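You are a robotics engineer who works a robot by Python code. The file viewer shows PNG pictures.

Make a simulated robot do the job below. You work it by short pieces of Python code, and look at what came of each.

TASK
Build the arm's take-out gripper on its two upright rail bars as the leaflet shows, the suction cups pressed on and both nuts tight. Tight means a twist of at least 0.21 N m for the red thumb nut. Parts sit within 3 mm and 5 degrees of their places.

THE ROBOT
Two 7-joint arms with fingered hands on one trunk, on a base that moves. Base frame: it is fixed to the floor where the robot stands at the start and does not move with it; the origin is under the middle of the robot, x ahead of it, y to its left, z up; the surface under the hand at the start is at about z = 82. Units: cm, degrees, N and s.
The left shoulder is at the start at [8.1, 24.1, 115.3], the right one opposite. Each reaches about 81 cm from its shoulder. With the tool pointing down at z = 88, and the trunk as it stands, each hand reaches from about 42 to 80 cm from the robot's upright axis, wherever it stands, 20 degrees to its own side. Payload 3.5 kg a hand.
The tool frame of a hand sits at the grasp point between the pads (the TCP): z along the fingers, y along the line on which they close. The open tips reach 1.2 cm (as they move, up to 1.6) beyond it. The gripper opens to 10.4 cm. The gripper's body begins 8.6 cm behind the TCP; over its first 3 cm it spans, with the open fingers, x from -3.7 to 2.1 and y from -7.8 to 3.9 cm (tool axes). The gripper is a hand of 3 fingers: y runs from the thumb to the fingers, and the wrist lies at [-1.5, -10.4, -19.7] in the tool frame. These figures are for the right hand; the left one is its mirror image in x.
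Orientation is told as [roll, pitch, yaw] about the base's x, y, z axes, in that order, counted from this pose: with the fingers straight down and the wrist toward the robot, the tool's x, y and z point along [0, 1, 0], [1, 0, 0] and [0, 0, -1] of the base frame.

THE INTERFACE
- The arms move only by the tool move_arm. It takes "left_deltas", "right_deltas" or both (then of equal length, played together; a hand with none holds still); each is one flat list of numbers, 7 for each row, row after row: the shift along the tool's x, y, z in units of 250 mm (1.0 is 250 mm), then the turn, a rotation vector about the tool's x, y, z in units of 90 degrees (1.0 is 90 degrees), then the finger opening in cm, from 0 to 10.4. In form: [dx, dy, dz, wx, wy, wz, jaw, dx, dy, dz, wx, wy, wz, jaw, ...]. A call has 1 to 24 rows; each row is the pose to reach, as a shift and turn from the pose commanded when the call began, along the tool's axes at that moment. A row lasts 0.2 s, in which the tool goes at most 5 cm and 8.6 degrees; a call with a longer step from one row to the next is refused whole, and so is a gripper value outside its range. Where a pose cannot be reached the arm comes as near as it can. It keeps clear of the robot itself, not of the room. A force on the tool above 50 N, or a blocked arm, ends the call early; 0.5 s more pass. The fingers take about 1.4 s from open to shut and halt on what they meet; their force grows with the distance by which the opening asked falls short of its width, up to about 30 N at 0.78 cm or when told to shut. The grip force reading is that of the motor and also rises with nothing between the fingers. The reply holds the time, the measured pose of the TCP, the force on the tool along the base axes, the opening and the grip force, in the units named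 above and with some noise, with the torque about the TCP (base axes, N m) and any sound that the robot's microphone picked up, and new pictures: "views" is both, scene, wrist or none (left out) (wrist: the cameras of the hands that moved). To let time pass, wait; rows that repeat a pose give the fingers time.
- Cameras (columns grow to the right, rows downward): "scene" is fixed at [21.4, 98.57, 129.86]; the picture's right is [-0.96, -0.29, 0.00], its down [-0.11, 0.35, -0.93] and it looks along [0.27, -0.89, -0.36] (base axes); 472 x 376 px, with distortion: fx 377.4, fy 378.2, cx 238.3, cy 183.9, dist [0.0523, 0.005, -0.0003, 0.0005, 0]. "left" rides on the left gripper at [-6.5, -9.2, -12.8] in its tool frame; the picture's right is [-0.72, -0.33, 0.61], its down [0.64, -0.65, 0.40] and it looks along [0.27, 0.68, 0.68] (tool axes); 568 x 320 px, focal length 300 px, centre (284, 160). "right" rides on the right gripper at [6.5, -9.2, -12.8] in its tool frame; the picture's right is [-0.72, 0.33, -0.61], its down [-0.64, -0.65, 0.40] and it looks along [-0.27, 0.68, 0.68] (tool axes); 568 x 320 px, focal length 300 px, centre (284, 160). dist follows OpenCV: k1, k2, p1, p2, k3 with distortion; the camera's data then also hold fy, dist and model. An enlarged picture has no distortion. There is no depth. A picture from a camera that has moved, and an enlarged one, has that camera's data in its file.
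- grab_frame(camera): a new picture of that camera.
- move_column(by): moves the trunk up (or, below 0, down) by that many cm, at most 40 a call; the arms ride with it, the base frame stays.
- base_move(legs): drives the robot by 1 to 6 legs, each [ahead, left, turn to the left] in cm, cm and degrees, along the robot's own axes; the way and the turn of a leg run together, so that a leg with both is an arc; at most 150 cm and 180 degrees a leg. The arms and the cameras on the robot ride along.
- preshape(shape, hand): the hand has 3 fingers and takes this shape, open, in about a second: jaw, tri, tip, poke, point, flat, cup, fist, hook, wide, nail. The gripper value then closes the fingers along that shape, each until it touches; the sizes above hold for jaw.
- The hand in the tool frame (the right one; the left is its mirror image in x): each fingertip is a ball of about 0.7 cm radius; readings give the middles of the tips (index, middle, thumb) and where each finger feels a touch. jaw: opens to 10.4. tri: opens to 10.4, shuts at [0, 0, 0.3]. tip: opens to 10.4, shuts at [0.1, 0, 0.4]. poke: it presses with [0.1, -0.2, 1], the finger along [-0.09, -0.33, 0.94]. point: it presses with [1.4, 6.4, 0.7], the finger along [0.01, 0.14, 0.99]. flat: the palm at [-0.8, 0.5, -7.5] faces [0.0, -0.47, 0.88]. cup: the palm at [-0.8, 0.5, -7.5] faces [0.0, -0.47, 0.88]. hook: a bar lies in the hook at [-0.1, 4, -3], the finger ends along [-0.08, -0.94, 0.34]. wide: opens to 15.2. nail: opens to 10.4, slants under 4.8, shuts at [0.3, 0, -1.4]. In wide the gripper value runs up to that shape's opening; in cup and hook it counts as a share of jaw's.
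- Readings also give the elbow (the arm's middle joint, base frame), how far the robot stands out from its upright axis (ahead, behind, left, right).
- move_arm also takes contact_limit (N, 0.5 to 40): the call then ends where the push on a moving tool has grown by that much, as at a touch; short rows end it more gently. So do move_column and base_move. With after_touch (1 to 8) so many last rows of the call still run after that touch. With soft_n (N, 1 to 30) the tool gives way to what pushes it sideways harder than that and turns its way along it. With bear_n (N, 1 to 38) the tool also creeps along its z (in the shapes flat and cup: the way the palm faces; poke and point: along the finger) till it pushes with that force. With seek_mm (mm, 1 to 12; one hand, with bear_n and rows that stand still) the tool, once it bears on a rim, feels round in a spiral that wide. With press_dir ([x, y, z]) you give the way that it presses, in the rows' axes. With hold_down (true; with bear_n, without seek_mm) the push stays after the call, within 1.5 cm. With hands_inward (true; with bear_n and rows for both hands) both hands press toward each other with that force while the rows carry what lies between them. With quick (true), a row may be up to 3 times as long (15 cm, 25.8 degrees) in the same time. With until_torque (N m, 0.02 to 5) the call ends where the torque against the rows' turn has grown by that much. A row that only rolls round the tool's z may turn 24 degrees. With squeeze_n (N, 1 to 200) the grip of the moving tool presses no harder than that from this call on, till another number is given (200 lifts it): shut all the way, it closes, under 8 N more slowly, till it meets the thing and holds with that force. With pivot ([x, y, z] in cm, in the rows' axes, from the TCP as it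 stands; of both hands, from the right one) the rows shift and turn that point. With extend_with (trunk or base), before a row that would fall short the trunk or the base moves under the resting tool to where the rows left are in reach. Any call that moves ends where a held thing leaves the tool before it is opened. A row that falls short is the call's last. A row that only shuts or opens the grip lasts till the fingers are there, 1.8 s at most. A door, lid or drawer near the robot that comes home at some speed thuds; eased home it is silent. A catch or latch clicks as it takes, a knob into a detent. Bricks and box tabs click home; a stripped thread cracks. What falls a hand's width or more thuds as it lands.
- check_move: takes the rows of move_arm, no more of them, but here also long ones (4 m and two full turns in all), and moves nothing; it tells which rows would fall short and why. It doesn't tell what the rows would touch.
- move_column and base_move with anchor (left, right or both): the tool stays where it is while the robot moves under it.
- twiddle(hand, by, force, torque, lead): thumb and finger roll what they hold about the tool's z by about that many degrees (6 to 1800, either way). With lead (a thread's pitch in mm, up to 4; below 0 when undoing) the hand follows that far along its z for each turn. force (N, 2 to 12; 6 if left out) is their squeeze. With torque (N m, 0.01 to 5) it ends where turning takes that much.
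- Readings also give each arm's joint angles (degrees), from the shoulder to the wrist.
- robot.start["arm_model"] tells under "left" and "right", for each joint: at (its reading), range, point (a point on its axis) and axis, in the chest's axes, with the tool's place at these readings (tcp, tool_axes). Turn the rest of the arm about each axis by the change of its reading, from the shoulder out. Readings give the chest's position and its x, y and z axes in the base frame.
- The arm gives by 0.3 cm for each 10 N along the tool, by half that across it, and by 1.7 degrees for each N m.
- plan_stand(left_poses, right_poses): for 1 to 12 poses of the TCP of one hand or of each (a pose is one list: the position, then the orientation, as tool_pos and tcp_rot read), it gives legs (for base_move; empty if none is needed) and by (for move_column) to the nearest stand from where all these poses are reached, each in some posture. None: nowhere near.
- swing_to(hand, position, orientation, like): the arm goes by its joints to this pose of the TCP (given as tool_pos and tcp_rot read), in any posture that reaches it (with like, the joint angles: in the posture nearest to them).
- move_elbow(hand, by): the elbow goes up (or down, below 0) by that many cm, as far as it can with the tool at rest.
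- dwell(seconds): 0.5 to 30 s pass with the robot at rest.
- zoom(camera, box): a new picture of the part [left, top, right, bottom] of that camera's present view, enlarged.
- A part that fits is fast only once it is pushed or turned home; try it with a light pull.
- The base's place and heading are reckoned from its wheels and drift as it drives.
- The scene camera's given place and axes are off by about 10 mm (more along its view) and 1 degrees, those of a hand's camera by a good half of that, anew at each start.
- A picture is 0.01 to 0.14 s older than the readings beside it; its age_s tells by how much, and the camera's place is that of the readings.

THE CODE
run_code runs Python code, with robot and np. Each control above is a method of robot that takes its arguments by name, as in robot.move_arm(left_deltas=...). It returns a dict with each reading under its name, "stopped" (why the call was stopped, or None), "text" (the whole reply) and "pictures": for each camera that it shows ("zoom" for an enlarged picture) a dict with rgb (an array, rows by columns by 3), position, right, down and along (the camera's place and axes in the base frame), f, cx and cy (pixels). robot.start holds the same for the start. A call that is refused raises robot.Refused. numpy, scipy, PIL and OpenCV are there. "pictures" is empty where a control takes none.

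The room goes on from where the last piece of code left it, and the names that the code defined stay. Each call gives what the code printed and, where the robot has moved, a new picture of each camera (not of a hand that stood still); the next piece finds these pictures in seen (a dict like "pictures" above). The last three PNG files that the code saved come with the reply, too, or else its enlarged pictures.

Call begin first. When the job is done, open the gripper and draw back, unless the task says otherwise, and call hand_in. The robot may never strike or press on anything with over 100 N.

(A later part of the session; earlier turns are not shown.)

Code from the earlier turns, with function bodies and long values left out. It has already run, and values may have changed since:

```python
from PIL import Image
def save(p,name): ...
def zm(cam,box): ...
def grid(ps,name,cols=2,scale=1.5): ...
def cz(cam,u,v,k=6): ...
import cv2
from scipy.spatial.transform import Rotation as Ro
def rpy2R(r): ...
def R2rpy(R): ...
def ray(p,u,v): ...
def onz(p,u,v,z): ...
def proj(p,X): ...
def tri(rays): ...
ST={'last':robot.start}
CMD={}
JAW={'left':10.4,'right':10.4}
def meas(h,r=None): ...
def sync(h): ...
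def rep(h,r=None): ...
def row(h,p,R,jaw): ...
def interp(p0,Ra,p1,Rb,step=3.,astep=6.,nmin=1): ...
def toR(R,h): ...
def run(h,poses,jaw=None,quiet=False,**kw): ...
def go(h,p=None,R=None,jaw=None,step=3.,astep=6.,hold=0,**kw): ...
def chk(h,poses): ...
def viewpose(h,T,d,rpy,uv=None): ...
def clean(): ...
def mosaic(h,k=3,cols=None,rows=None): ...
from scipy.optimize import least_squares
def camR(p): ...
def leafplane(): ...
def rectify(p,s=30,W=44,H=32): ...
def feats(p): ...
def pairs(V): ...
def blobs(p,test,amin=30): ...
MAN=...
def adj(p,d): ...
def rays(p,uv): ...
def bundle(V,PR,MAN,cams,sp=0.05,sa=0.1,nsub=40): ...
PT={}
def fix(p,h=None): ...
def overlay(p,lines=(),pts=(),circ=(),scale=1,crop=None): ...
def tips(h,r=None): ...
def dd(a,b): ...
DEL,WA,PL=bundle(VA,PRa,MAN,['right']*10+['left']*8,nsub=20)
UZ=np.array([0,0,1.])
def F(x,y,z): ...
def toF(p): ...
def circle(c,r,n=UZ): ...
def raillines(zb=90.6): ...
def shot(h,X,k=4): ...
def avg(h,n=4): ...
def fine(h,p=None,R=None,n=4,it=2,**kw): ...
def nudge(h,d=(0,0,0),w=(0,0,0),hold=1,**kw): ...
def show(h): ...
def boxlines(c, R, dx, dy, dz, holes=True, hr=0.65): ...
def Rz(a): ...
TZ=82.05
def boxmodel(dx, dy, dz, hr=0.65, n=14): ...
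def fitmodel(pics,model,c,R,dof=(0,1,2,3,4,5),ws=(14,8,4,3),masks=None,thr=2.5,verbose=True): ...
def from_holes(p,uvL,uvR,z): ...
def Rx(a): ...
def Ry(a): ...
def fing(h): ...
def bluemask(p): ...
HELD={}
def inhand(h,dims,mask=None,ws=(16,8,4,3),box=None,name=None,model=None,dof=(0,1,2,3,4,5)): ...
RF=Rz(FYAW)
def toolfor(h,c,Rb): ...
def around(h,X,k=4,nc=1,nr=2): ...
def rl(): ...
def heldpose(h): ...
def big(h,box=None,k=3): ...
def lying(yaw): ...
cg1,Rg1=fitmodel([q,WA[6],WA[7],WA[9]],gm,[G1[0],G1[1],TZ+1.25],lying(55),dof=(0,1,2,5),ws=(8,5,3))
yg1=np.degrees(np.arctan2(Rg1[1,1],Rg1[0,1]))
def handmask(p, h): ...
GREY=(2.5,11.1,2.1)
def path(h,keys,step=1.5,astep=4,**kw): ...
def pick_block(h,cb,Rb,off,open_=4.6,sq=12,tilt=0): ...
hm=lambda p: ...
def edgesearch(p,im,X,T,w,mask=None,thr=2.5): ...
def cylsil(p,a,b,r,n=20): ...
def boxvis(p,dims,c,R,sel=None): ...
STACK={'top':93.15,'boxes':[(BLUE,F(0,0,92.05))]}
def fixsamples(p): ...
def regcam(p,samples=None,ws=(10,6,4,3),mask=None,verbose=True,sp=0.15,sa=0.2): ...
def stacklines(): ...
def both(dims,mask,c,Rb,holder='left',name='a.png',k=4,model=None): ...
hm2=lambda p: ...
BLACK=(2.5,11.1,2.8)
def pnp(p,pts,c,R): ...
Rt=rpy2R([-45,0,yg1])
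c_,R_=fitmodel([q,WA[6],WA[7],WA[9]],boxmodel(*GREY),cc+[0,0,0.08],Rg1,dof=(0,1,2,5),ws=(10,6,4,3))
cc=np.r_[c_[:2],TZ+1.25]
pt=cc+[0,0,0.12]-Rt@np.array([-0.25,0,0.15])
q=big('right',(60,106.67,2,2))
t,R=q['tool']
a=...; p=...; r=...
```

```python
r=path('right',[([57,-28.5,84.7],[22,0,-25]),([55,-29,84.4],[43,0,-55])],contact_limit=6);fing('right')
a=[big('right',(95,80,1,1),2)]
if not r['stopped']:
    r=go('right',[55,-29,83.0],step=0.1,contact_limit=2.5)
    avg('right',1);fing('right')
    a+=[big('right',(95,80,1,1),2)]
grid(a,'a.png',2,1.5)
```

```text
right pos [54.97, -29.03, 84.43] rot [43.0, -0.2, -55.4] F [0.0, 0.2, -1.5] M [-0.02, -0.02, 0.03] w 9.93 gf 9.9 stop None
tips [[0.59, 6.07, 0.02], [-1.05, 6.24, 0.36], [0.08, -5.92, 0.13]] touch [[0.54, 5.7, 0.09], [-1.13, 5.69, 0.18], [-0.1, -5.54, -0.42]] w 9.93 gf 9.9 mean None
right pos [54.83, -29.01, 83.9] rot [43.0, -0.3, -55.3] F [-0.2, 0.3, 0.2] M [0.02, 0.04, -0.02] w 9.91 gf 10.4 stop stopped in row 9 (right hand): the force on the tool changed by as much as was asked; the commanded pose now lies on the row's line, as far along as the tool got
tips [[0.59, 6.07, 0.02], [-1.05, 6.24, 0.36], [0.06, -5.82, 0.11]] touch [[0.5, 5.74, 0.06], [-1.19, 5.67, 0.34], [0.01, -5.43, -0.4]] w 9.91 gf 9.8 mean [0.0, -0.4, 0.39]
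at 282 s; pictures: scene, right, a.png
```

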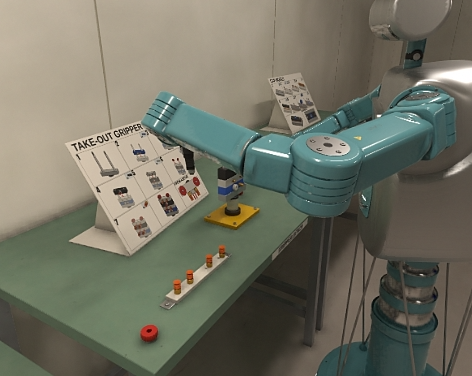

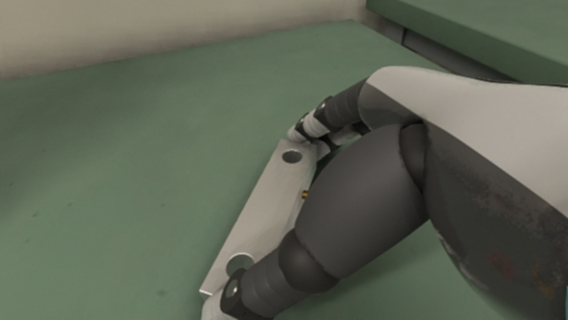

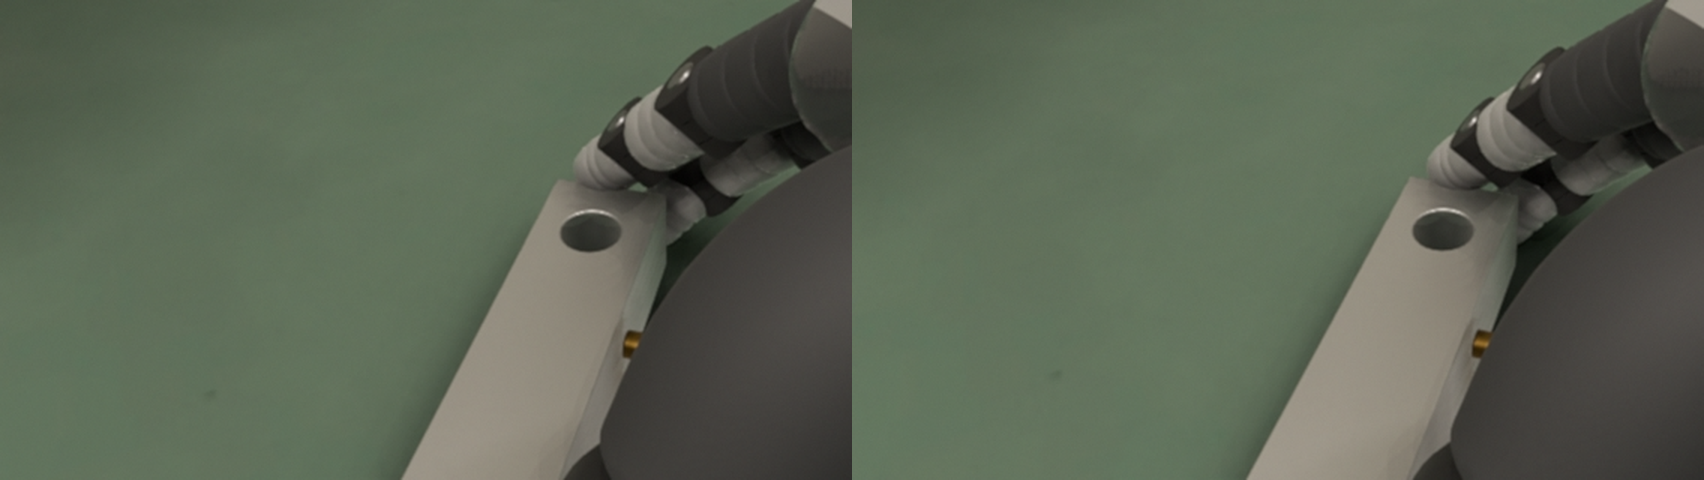

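```python
go('right',jaw=13.2,hold=4)
p,R=CMD['right']
go('right',p+[0,0,7],step=1,contact_limit=5)
go('right',[53,-31,96],[0,0,10],step=2,astep=6)
r=robot.preshape(shape='jaw',hand='right');ST['last']=r;JAW['right']=10.4
go('right',jaw=5.2,hold=3)
p,R=viewpose('right',[55,-29,83],26,[0,5,35],(170,200));print(p)
go('right',p,R,hold=1)
q=big('right',(0,106.67,2,2));save(q,'a.png')
```

```text
right pos [54.84, -29.01, 83.9] rot [43.0, -0.3, -55.3] F [0.5, -0.2, -0.1] M [0.01, 0.01, 0.01] w 13.34 gf 0.0 stop None
right pos [54.92, -29.02, 90.9] rot [43.1, -0.3, -55.2] F [1.0, -0.3, 0.2] M [-0.02, 0.01, 0.0] w 13.33 gf 0.0 stop None
right pos [53.06, -30.98, 96.04] rot [0.0, 0.0, 10.2] F [-0.2, 0.5, 0.3] M [-0.02, -0.01, 0.04] w 13.33 gf 0.1 stop None
right pos [53.06, -30.98, 96.03] rot [0.1, 0.0, 10.1] F [0.7, 0.6, 0.2] M [-0.03, 0.02, 0.01] w 5.17 gf 0.1 stop None
[ 56.58 -33.46  93.64]
right pos [56.81, -33.47, 93.61] rot [0.0, 5.1, 35.2] F [-0.3, -0.3, -0.7] M [0.01, 0.01, 0.0] w 5.17 gf 0.2 stop None
at 295 s; pictures: scene, right, a.png
```

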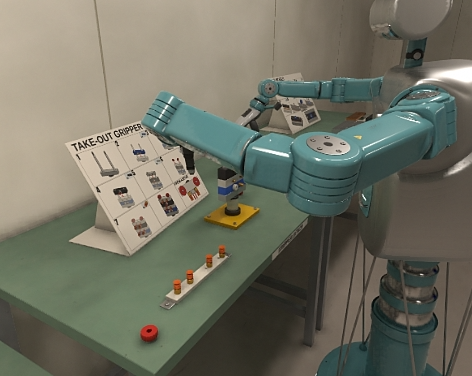

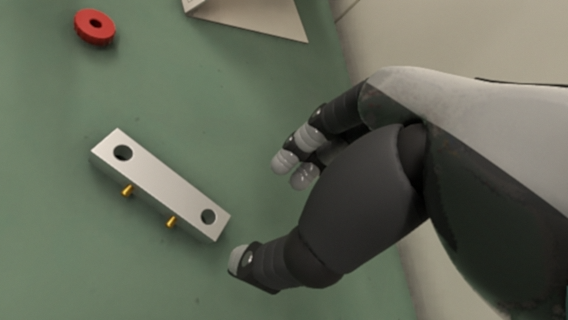

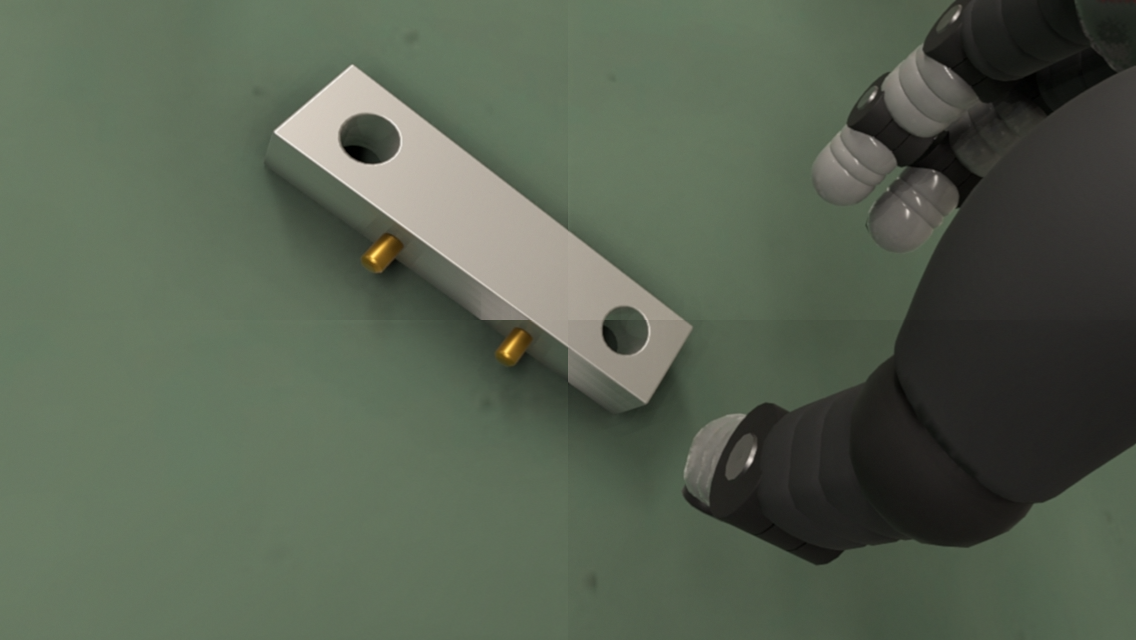

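```python
c,Rb=from_holes(q,(370.5,138.5),(626.5,330),TZ+2.15)
c,Rb=fitmodel([q],boxmodel(*GREY),c-[0,0,1.05],Rb,dof=(0,1,2,5),ws=(6,4,3))
cb=np.array([c[0],c[1],TZ+1.05])
ok=pick_block('right',cb,Rb,(0,0.25,0.28),open_=5.2)
assert ok
p,R=CMD['right'];go('right',p+[0,0,4],step=0.7,hold=1)
q,c,Rb1=inhand('right',GREY,hm2,name='a.png',ws=(20,12,8,4,3))
go('right',[p[0],p[1],106],step=2)
p,R=toolfor('right',F(0,0,105.3),RF)
go('right',p,R,step=2,astep=5,hold=2);fing('right')
q,c,Rb1=inhand('right',GREY,hm2);print(toF(c))
p,R=toolfor('right',F(-0.1,0.1,103.8),RF);go('right',p,R,step=0.7,hold=2)
def both(dims,mask,c,Rb,holder='left',name='a.png',k=4,model=None):
    other='right' if holder=='left' else 'left'
    q0=big(holder);q=regcam(q0);q2=regcam(around(other,np.r_[c[:2],98.5],k,2,3))
    m=model or boxmodel(*dims)
    t,R=q0['tool'];c=t+R@HELD[holder][0];Rb=R@HELD[holder][1]
    dR=camR(q)@camR(q0).T;c=q['position']+dR@(c-q0['position']);Rb=dR@Rb
    out=[]
    for ps in([q],[q2],[q,q2]):
        c1,R1=fitmodel(ps,m,c,Rb,masks=[mask(p) for p in ps] if mask else None,verbose=False,ws=(10,6,4,3));out.append((c1,R1))
        print(toF(c1),Ro.from_matrix(RF.T@R1).as_rotvec(degrees=True))
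    grid([overlay(q2,boxlines(c1,R1,*dims)+stacklines()),overlay(q,boxlines(c1,R1,*dims)+stacklines())],name,2,0.85)
    return out[-1]
c,Rb1=both(GREY,hm2,*heldpose('right'),holder='right',name='b.png')
```

```text
hole dist 7.982721534724297
fit n 162 med 0.49 c [ 55.05 -29.03  83.18] rpy [ 0.    0.   35.56]
every row is in reach
fine err [0.1  0.06 0.05] [-0.04  0.22  0.04] sd [0. 0. 0.] F [ 0.4 -0.2 -0.5]
right pos [55.0, -28.56, 83.43] rot [0.0, -0.3, 35.6] F [0.4, 0.3, 0.7] M [0.03, 0.0, -0.01] w 5.15 gf 0.1 stop None
right pos [54.96, -28.72, 83.3] rot [0.1, -0.3, 35.6] F [0.3, -0.9, -0.8] M [-0.02, -0.01, -0.02] w 2.14 gf 12.3 stop None
tips [[0.58, 1.7, 0.42], [-1.12, 1.67, 0.35], [0.05, -1.9, 0.32]] touch [[0.59, 1.19, 0.38], [-1.14, 1.25, 0.37], [-0.02, -1.41, 0.3]] w 2.14 gf 12.3 mean [-0.07, 0.26, 0.11]
right pos [54.94, -28.72, 84.09] rot [0.1, -0.3, 35.6] F [-0.8, -1.1, -1.3] M [-0.01, 0.03, 0.0] w 2.11 gf 12.4 stop None
tips [[0.58, 1.7, 0.42], [-1.12, 1.67, 0.35], [0.05, -1.9, 0.32]] touch [[0.59, 1.17, 0.43], [-1.02, 1.2, 0.38], [0.0, -1.44, 0.27]] w 2.11 gf 12.4 mean [-0.19, -0.26, -1.57]
right pos [54.97, -28.7, 88.11] rot [0.1, -0.3, 35.6] F [-0.5, 0.2, -1.9] M [0.01, 0.0, 0.03] w 2.11 gf 12.2 stop None
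fit n 93 med 0.09 c [ 54.9  -29.14  87.9 ] rpy [ 2.51  0.85 35.32]
in hand [-0.21 -0.21  0.12] rot change [ 1.35  2.39 -0.31]
right pos [55.01, -28.7, 106.09] rot [0.1, -0.3, 35.6] F [-0.2, -0.4, -1.4] M [-0.01, 0.01, 0.01] w 2.11 gf 11.8 stop None
right pos [51.03, 3.18, 105.41] rot [-2.6, -1.1, -13.7] F [0.5, 0.1, -0.7] M [0.01, -0.02, 0.01] w 2.06 gf 12.2 stop None
tips [[0.61, 1.52, 0.39], [-0.97, 1.61, 0.4], [0.15, -2.04, 0.24]] touch [[0.57, 1.17, 0.36], [-0.99, 1.11, 0.43], [0.13, -1.36, 0.31]] w 2.06 gf 12.2 mean [-0.15, 0.46, -1.57]
fit n 93 med 0.38 c [ 50.78   2.94 105.34] rpy [ -0.27  -0.43 -14.24]
in hand [-0.14 -0.24  0.14] rot change [-0.36 -0.49 -0.13]
[ -0.05   0.11 105.34]
right pos [50.97, 3.12, 104.08] rot [-2.0, -0.9, -13.7] F [0.4, -0.7, -1.3] M [-0.01, -0.04, 0.0] w 2.06 gf 11.7 stop None
reg [-0.38  0.24  0.08  0.45  0.45 -0.28] n 311 med 0.59
reg [ 0.47  0.12  0.66 -0.03 -0.18  0.04] n 364 med 0.63
[ -0.17   0.16 103.75] [ 0.12 -0.73  0.55]
[ -0.07   0.25 103.5 ] [-0.82 -1.01 -0.29]
[  0.02   0.09 103.45] [-1.08 -0.25 -0.49]
at 313 s; pictures: scene, right, a.png, b.png
```

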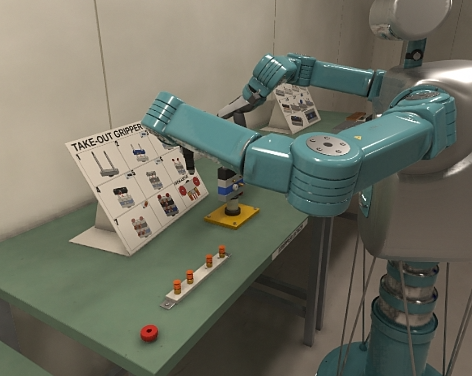

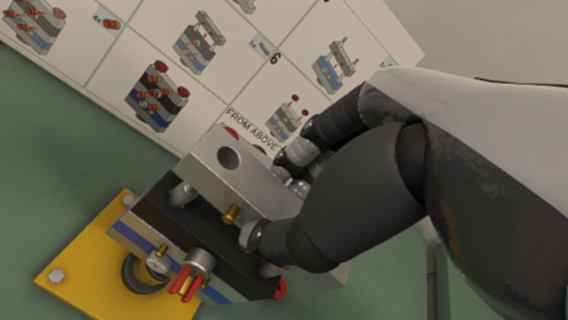

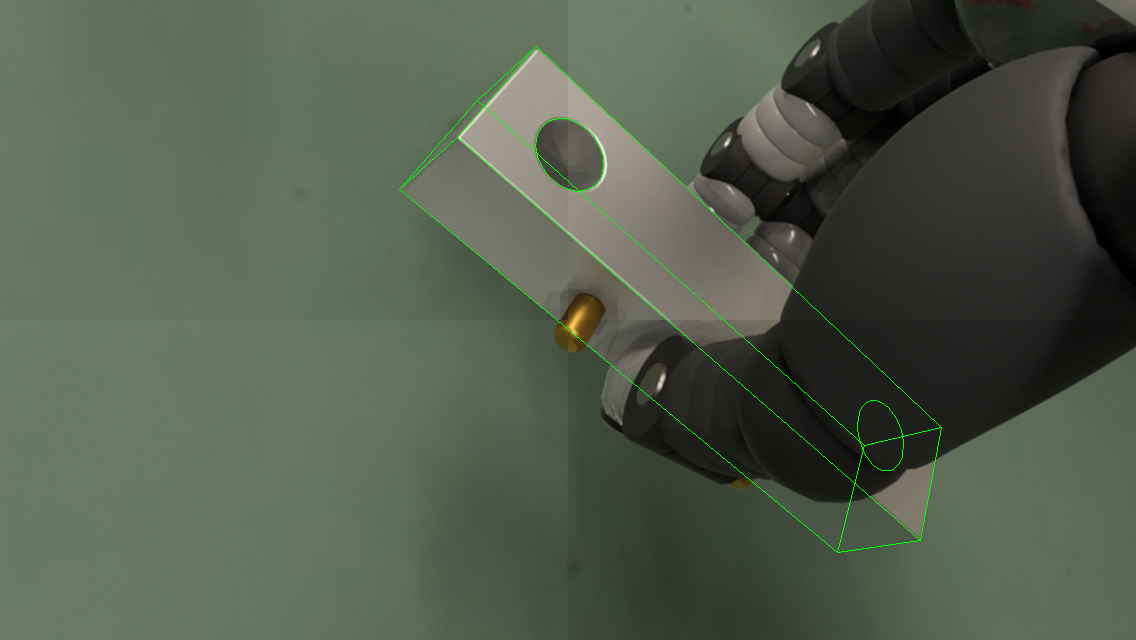

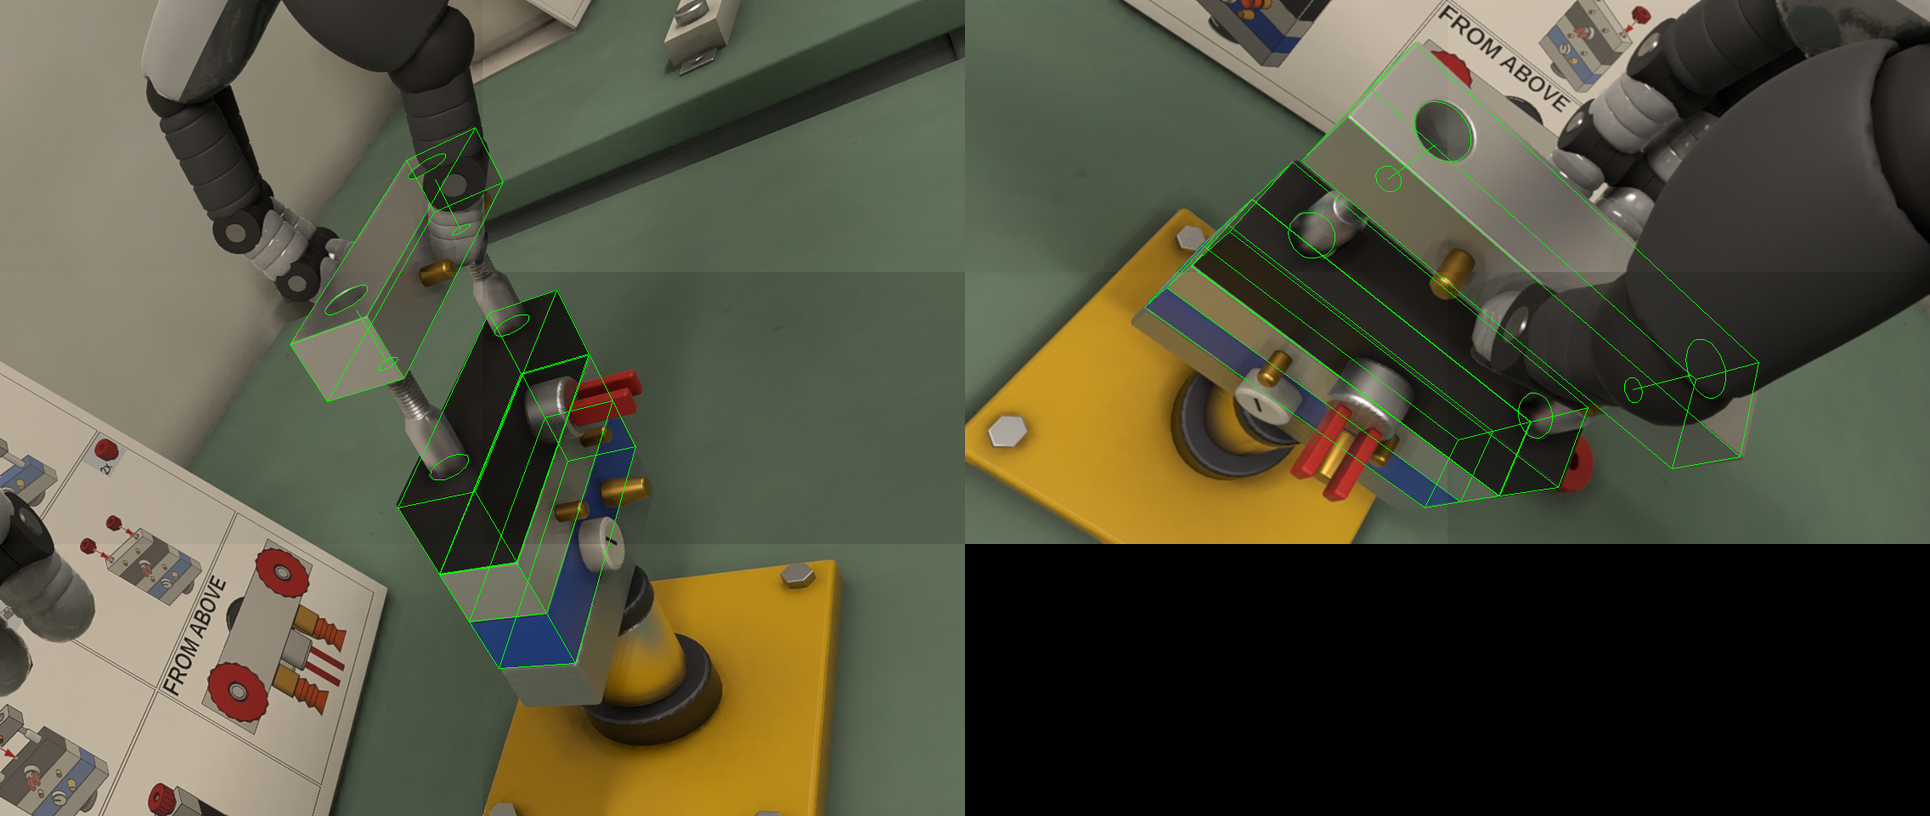

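```python
p,R=CMD['right']
r=go('right',p-[0,0,2.2],step=0.2,contact_limit=3.5)
if not r['stopped']:
    r=go('right',[p[0],p[1],99.0],step=0.14,contact_limit=3.5)
avg('right',1);fing('right')
grid([around('left',F(0,0,99),4,1,2),big('right',(95,100,1,1),2)],'a.png',2,1.4)
```

```text
right pos [50.97, 3.15, 101.83] rot [-2.0, -0.8, -13.7] F [0.3, -0.1, -1.8] M [0.0, -0.05, -0.01] w 2.06 gf 12.3 stop None
right pos [50.99, 3.2, 99.79] rot [-2.0, -0.8, -13.7] F [-0.5, -0.5, 0.6] M [0.04, 0.03, 0.02] w 2.06 gf 12.6 stop stopped in row 18 (right hand): the force on the tool changed by as much as was asked; the commanded pose now lies on the row's line, as far along as the tool got
tips [[0.61, 1.52, 0.39], [-1.1, 1.52, 0.43], [0.07, -2.0, 0.38]] touch [[0.65, 1.08, 0.35], [-1.07, 1.1, 0.46], [0.05, -1.53, 0.27]] w 2.06 gf 11.1 mean [0.04, -0.32, 0.49]
at 320 s; pictures: scene, right, a.png
```

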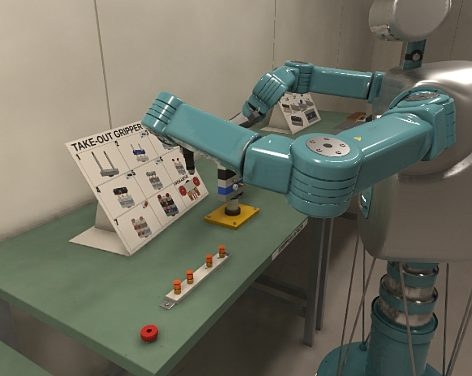

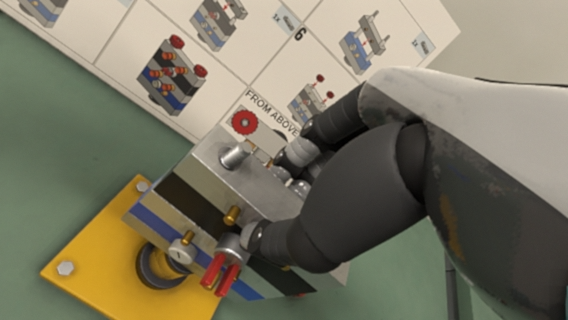

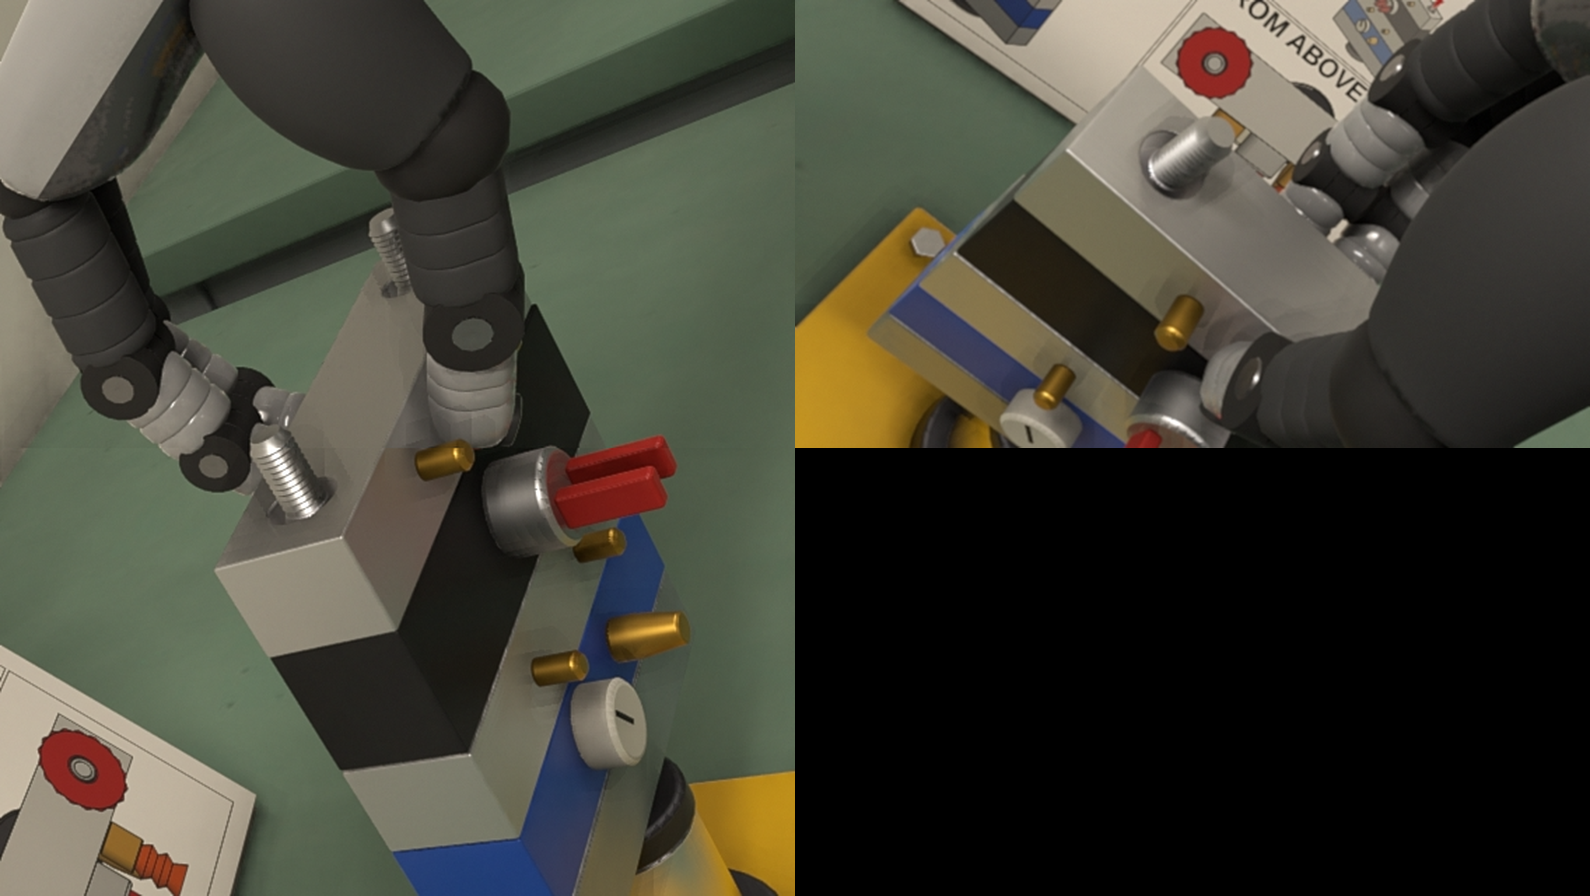

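```python
go('right',jaw=4.4,hold=3)
p,R=CMD['right'];r=go('right',[p[0],p[1],108],step=0.6,contact_limit=5)
VS=[]
for T,d,rp,uv in[(F(0,0,97),28,[0,-25,-14],(170,150)),(F(0,0,97),28,[10,-35,25],(170,130))]:
    p,R=viewpose('right',T,d,rp,uv);t=chk('right',[(p,R)]).split('\n')[0];print(toF(p),t)
```

```text
right pos [50.99, 3.2, 99.79] rot [-2.0, -0.8, -13.7] F [-0.8, -0.1, -0.2] M [-0.01, 0.01, -0.02] w 4.35 gf 0.1 stop None
right pos [50.93, 3.08, 107.88] rot [-2.4, -0.4, -13.7] F [-0.3, -0.2, 0.0] M [0.0, -0.02, -0.01] w 4.35 gf 0.1 stop None
[ -9.94  -7.22 104.17] every row is in reach
[ -1.93 -14.35  99.76] right hand would fall short: row 1 (row 1: joint 4 at its end (1 is at the shoulder); short by 2.1 cm and 6.0 degrees; the last pose is in reach with the trunk moved by 5.0 cm; with extend_with the robot looks for a place from which the rows are in reach)
at 326 s; pictures: scene, right
```

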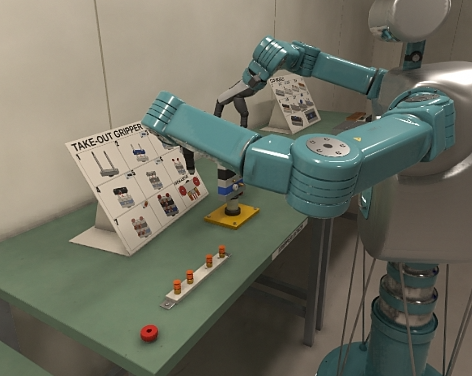

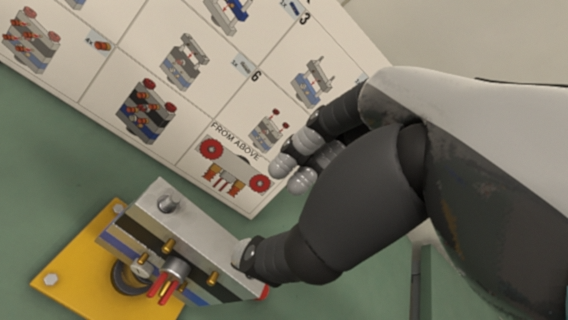

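```python
p,R=viewpose('right',F(0,0,97),28,[0,-25,-14],(170,150))
go('right',p+[0,0,3],R,step=2,astep=5);go('right',p,R,hold=1)
VS=[around('right',F(-1,0,97),5,2,3),around('left',F(-1,0,97),5,2,3)]
save(VS[0],'a.png');save(VS[1],'b.png')
```

```text
right pos [39.69, -1.91, 107.28] rot [0.0, -25.0, -13.7] F [0.2, -0.7, 0.0] M [0.0, 0.05, -0.01] w 4.35 gf 0.0 stop None
right pos [39.41, -1.83, 103.95] rot [-0.1, -24.9, -13.7] F [0.4, 1.0, 0.6] M [-0.02, 0.0, 0.03] w 4.35 gf 0.0 stop None
at 329 s; pictures: scene, right, a.png, b.png
```

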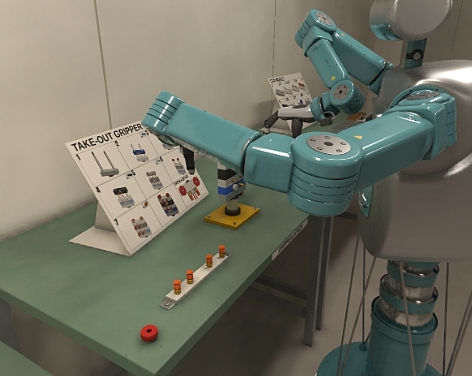

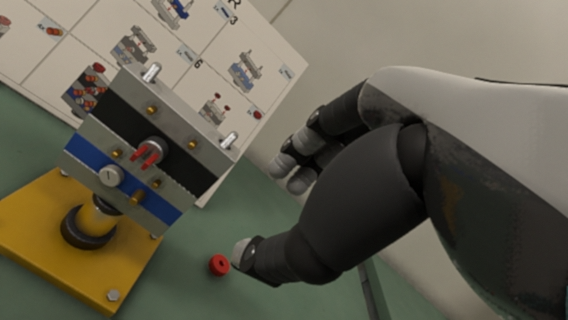

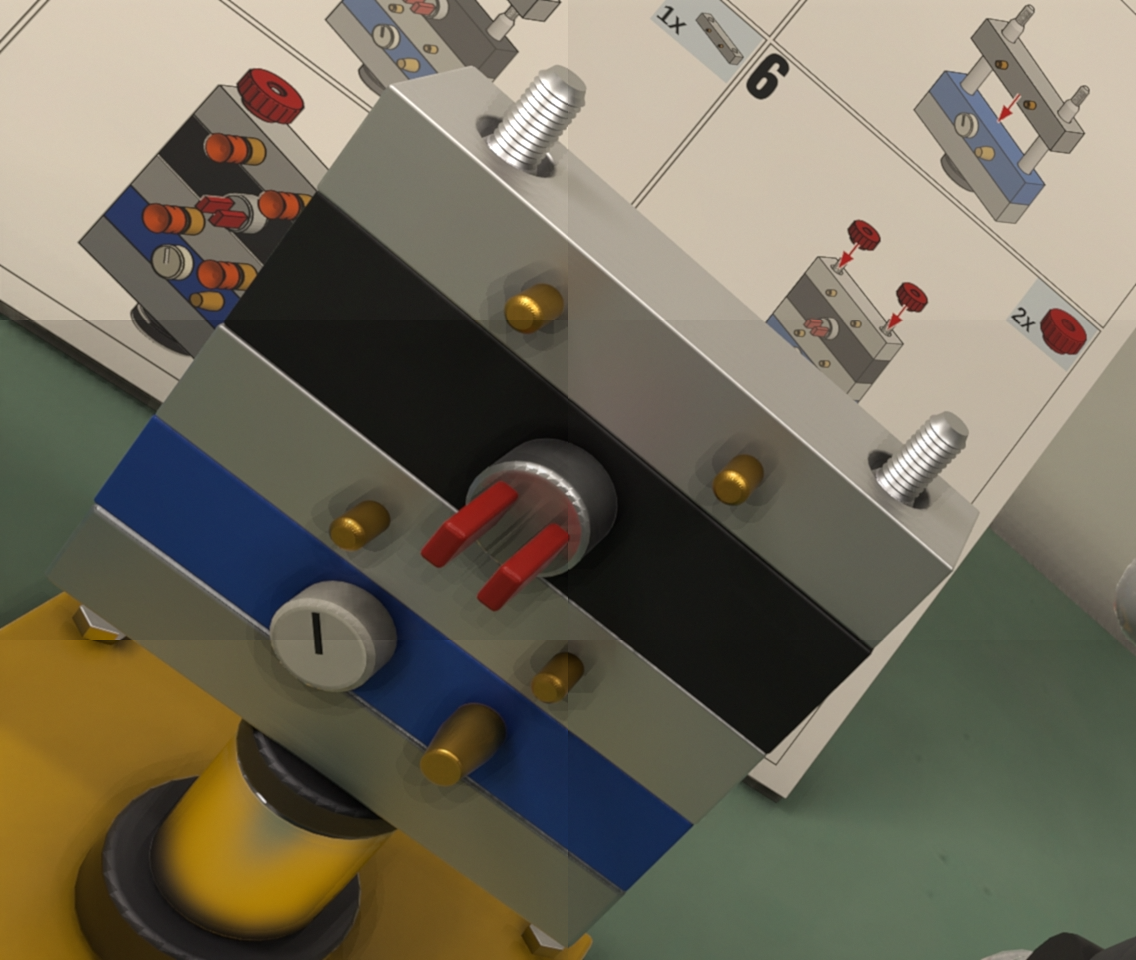

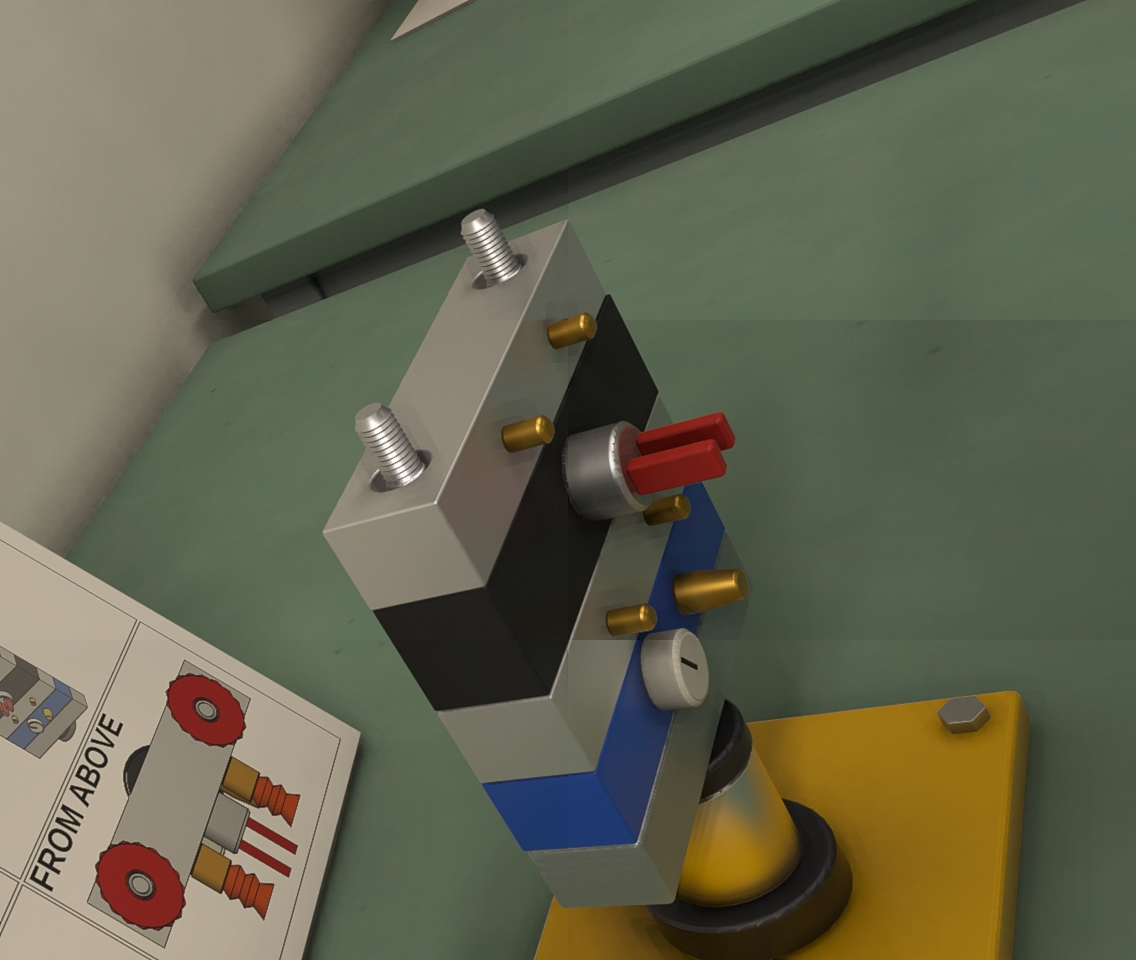

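```python
O2={'railL':((567,76),(369,410)),'railR':((953,421),(474,214)),'tFL':((392,87),(438,502)),'tFR':((951,567),(567,220)),'tBL':((473,66),(324,531)),'k2L':((317,192),(486,587)),'k2R':((873,651),(609,294)),'k1L':((223,324),(551,696)),'k1R':((766,754),(658,392)),'b2L':((156,416),(596,770)),'b1L':((95,504),(637,844)),'b1R':((626,892),(724,526)),'UL':((524,314),(547,429)),'UR':((731,487),(590,325)),'LL':((347,534),(650,617)),'LR':((547,689),(683,506))}
def f(x):
    W=[adj(VS[0],x[:6]),adj(VS[1],x[6:])];res=[]
    for k,o in O2.items():
        X,_=tri([ray(W[i],*o[i]) for i in(0,1)])
        res+=[(proj(W[i],X)-o[i])/1.2 for i in(0,1)]
        if k in('railL','railR'): res.append((X-PT[k])/0.04)
    return np.concatenate(res+[x/np.tile([.12]*3+[.2]*3,2)])
s=least_squares(f,np.zeros(12));print(s.x)
WS=[adj(VS[0],s.x[:6]),adj(VS[1],s.x[6:])];S2={}
for k,o in O2.items():
    X,e=tri([ray(WS[i],*o[i]) for i in(0,1)]);S2[k]=X;print(k,toF(X),e,toF(tri([ray(VS[i],*o[i]) for i in(0,1)])[0]))
p,R=CMD['right'];go('right',[42,-14,106],[0,0,-14],step=2,astep=5)
r=robot.preshape(shape='tip',hand='right');ST['last']=r;JAW['right']=10.4;fing('right')
go('right',jaw=4.6,hold=3);fing('right')
N2=PT['nut2']
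go('right',[N2[0]-2,N2[1]-3,92],[0,0,-14],step=2,hold=1)
q=around('right',N2,6,1,2);save(q,'a.png')
```

```text
[ 0.    0.03 -0.09  0.1   0.07 -0.02 -0.01 -0.01  0.08 -0.16  0.05 -0.04]
railL [  0.01   4.01 102.07] [0.02, 0.02] [ -0.03   3.96 102.1 ]
railR [ -0.01  -4.   102.08] [0.02, 0.02] [ -0.09  -4.   102.14]
tFL [ -1.18   5.54 100.51] [0.0, 0.0] [ -1.21   5.49 100.54]
tFR [ -1.15  -5.57 100.5 ] [0.0, 0.0] [ -1.24  -5.56 100.57]
tBL [  1.35   5.56 100.53] [0.0, 0.0] [  1.32   5.51 100.56]
k2L [-1.16  5.54 98.31] [0.01, 0.01] [-1.19  5.49 98.35]
k2R [-1.22 -5.65 98.31] [0.02, 0.02] [-1.31 -5.63 98.38]
k1L [-1.18  5.54 95.33] [0.01, 0.01] [-1.21  5.5  95.37]
k1R [-1.25 -5.62 95.33] [0.01, 0.01] [-1.34 -5.61 95.41]
b2L [-1.22  5.54 93.15] [0.01, 0.01] [-1.25  5.5  93.19]
b1L [-1.17  5.53 90.88] [0.0, 0.0] [-1.2   5.5  90.92]
b1R [-1.24 -5.63 90.96] [0.02, 0.02] [-1.32 -5.61 91.05]
UL [-2.02  1.99 99.44] [0.02, 0.02] [-2.07  1.96 99.49]
UR [-2.03 -2.02 99.45] [0.02, 0.02] [-2.1  -2.02 99.51]
LL [-2.06  1.98 94.23] [0.02, 0.02] [-2.11  1.96 94.28]
LR [-2.06 -2.04 94.21] [0.01, 0.01] [-2.12 -2.04 94.28]
right pos [42.08, -14.12, 105.89] rot [0.2, 0.3, -13.9] F [0.4, -0.3, -0.1] M [0.01, -0.01, 0.0] w 4.35 gf 0.0 stop None
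tips [[0.03, 5.76, 0.24], [-0.91, -0.43, -4.25], [-0.05, -5.92, 0.26]] touch None w 9.04 gf 0.0 mean None
right pos [42.07, -14.13, 105.93] rot [0.2, 0.2, -14.0] F [-0.3, -0.2, 0.1] M [0.04, -0.04, 0.01] w 4.6 gf 0.1 stop None
tips [[-0.03, 2.97, 0.34], [-0.99, -0.41, -4.64], [-0.05, -3.02, 0.3]] touch None w 4.6 gf 0.1 mean [0.04, -0.13, -0.03]
right pos [51.79, -17.18, 92.01] rot [-0.3, 0.1, -14.0] F [-0.3, 0.2, 0.3] M [0.0, 0.0, 0.02] w 4.6 gf 0.1 stop None
at 336 s; pictures: scene, right, a.png
```

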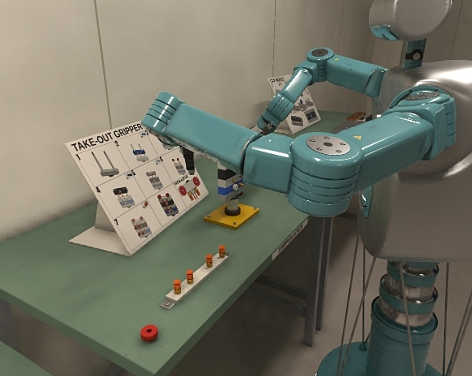

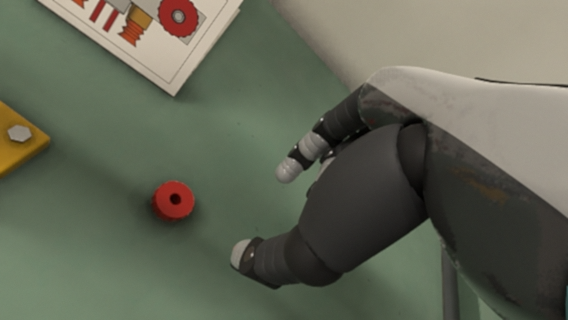

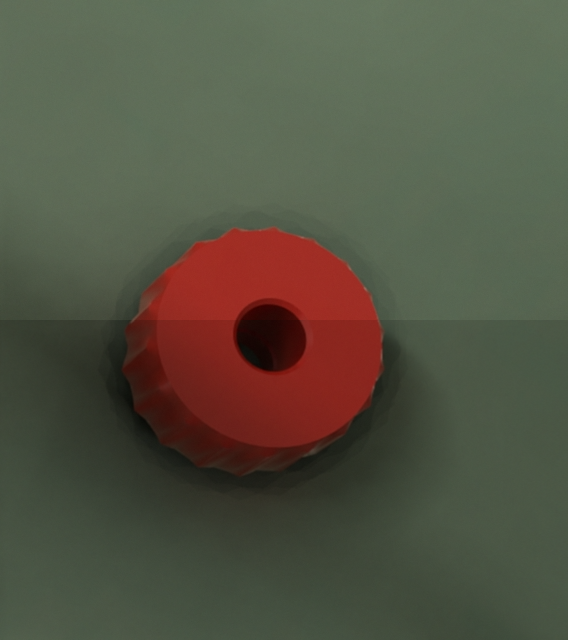

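```python
STACK={'top':100.51,'boxes':[((2.5,11.12,2.22),F(0.03,-0.02,92.03)),((2.5,11.12,2.19),F(0.02,-0.03,94.235)),((2.5,11.12,2.98),F(0.05,-0.04,96.82)),((2.5,11.12,2.19),F(0.09,-0.01,99.41))]}
n_=onz(q,273,337,83.55);print(n_,N2)
def nutlines(c,ax=UZ,r=1.42,h=1.45):
    ax=np.array(ax,float)
    return [circle(c+ax*h/2,r,ax),circle(c+ax*h/2,0.5,ax),circle(c-ax*h/2,r+0.05,ax)]
X,e=tri([ray(q,273,337)]+[ray(WA[i],*MAN['nut2'][i]) for i in MAN['nut2']]);print(X,e)
grid([overlay(q,nutlines(n_-[0,0,h/2],h=h),crop=(80,180,440,520),scale=2) for h in(1.2,1.45)],'a.png',2,1)
```

```text
[ 53.62 -13.86  83.55] [ 53.85 -13.89  83.63]
[ 53.84 -13.89  83.56] [0.21, 0.04, 0.02, 0.04, 0.04, 0.03, 0.04, 0.01, 0.02, 0.01, 0.05]
at 336 s; pictures: a.png
```

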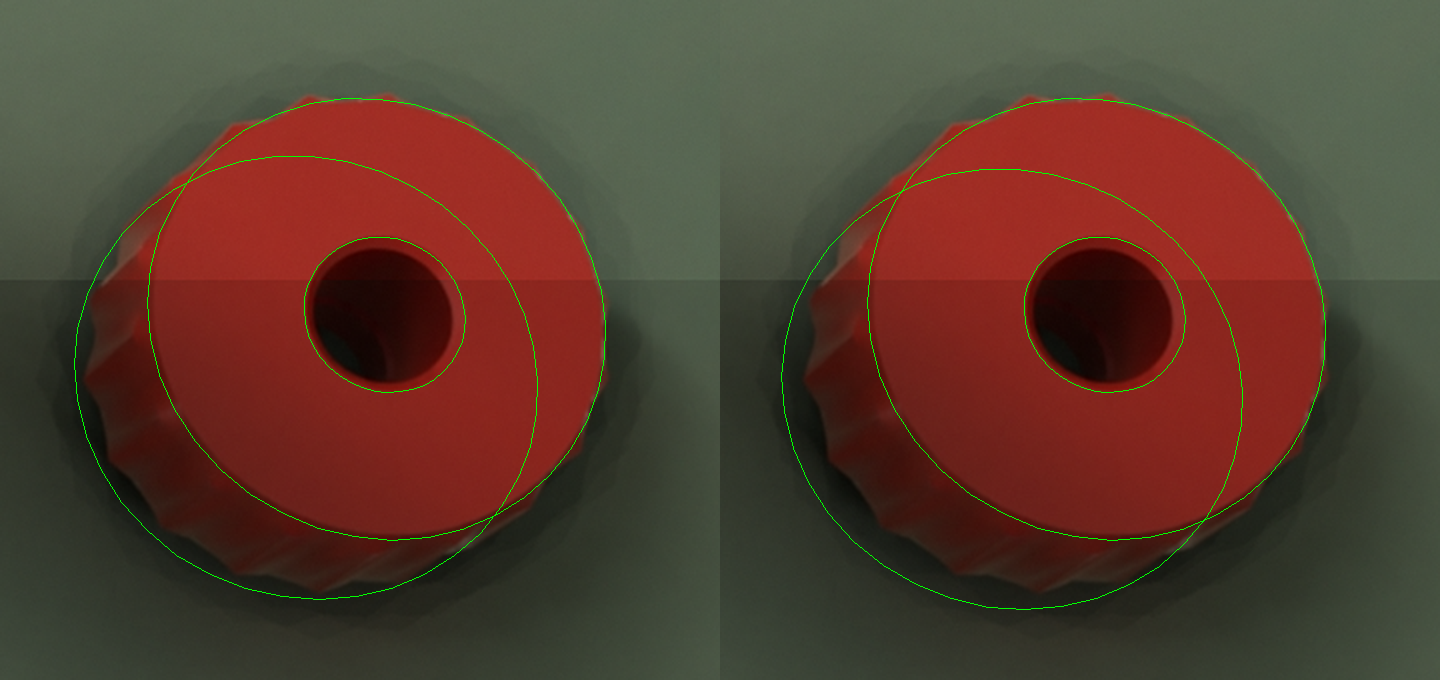

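```python
NH=1.25
def redmask(p):
    a=np.asarray(p['rgb']).astype(int);m=((a[...,0]>1.6*a[...,1]+10)&(a[...,0]>1.6*a[...,2]+10)).astype(np.uint8)
    return cv2.dilate(m,np.ones((11,11),np.uint8))>0
def nutmodel():
    S_=[]
    for r_,z_,n in((1.41,NH/2,48),(0.44,NH/2-0.05,30)):
        for a in np.linspace(0,2*np.pi,n,endpoint=False):
            S_.append((np.array([r_*np.cos(a),r_*np.sin(a),z_]),np.array([-np.sin(a),np.cos(a),0]),UZ,UZ))
    return [np.array(x) for x in zip(*S_)]
def findnut(h,c0,name=None,dof=(0,1),ws=(30,16,8,4),R=np.eye(3)):
    q=around(h,c0,6,1,2)
    c,R=fitmodel([q],nutmodel(),c0,R,dof=dof,masks=[redmask(q)],ws=ws)
    im=overlay(q,nutlines(c,R[:,2],h=NH))
    return c,R,q,im
cn=np.array([53.75,-13.87,TZ+NH/2])
go('right',[cn[0],cn[1],86.5],[0,0,-14],step=1.5,hold=1)
c1,_,q,im1=findnut('right',cn);print('tool',q['tool'][0],meas('right')[0])
d=c1-q['tool'][0];d[2]=0;nudge('right',d)
p=CMD['right'][0]
go('right',[p[0],p[1],83.6],step=0.5,contact_limit=3)
r=go('right',[p[0],p[1],82.6],step=0.1,contact_limit=1.5)
nudge('right',(0,0,0.1))
c2,_,q,im2=findnut('right',c1);print('tool',q['tool'][0],meas('right')[0],q['tool'][1].T@(c2-q['tool'][0]))
grid([im1,im2],'a.png',2,1.2)
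```

```text
right pos [53.62, -13.97, 86.44] rot [-0.3, 0.1, -14.0] F [0.2, -0.5, -0.9] M [-0.01, 0.01, 0.0] w 4.6 gf 0.0 stop None
fit n 71 med 0.59 c [ 54.13 -13.97  82.67] rpy [0. 0. 0.]
tool [ 53.81 -13.96  86.46] [ 53.62 -13.97  86.44]
right pos [54.06, -14.0, 83.61] rot [-0.3, 0.0, -14.0] F [-0.6, -0.3, 0.5] M [-0.02, -0.02, 0.01] w 4.6 gf 0.0 stop None
right pos [53.99, -14.08, 83.1] rot [-0.3, 0.0, -14.0] F [-0.9, 0.1, 1.2] M [0.01, 0.0, 0.0] w 4.6 gf 0.0 stop stopped in row 6 (right hand): the force on the tool changed by as much as was asked; the commanded pose now lies on the row's line, as far along as the tool got
fit n 78 med 0.76 c [ 54.   -14.14  82.67] rpy [0. 0. 0.]
tool [ 53.92 -14.11  83.35] [ 53.91 -14.08  83.25] [0.   0.09 0.67]
at 342 s; pictures: scene, right, a.png
```

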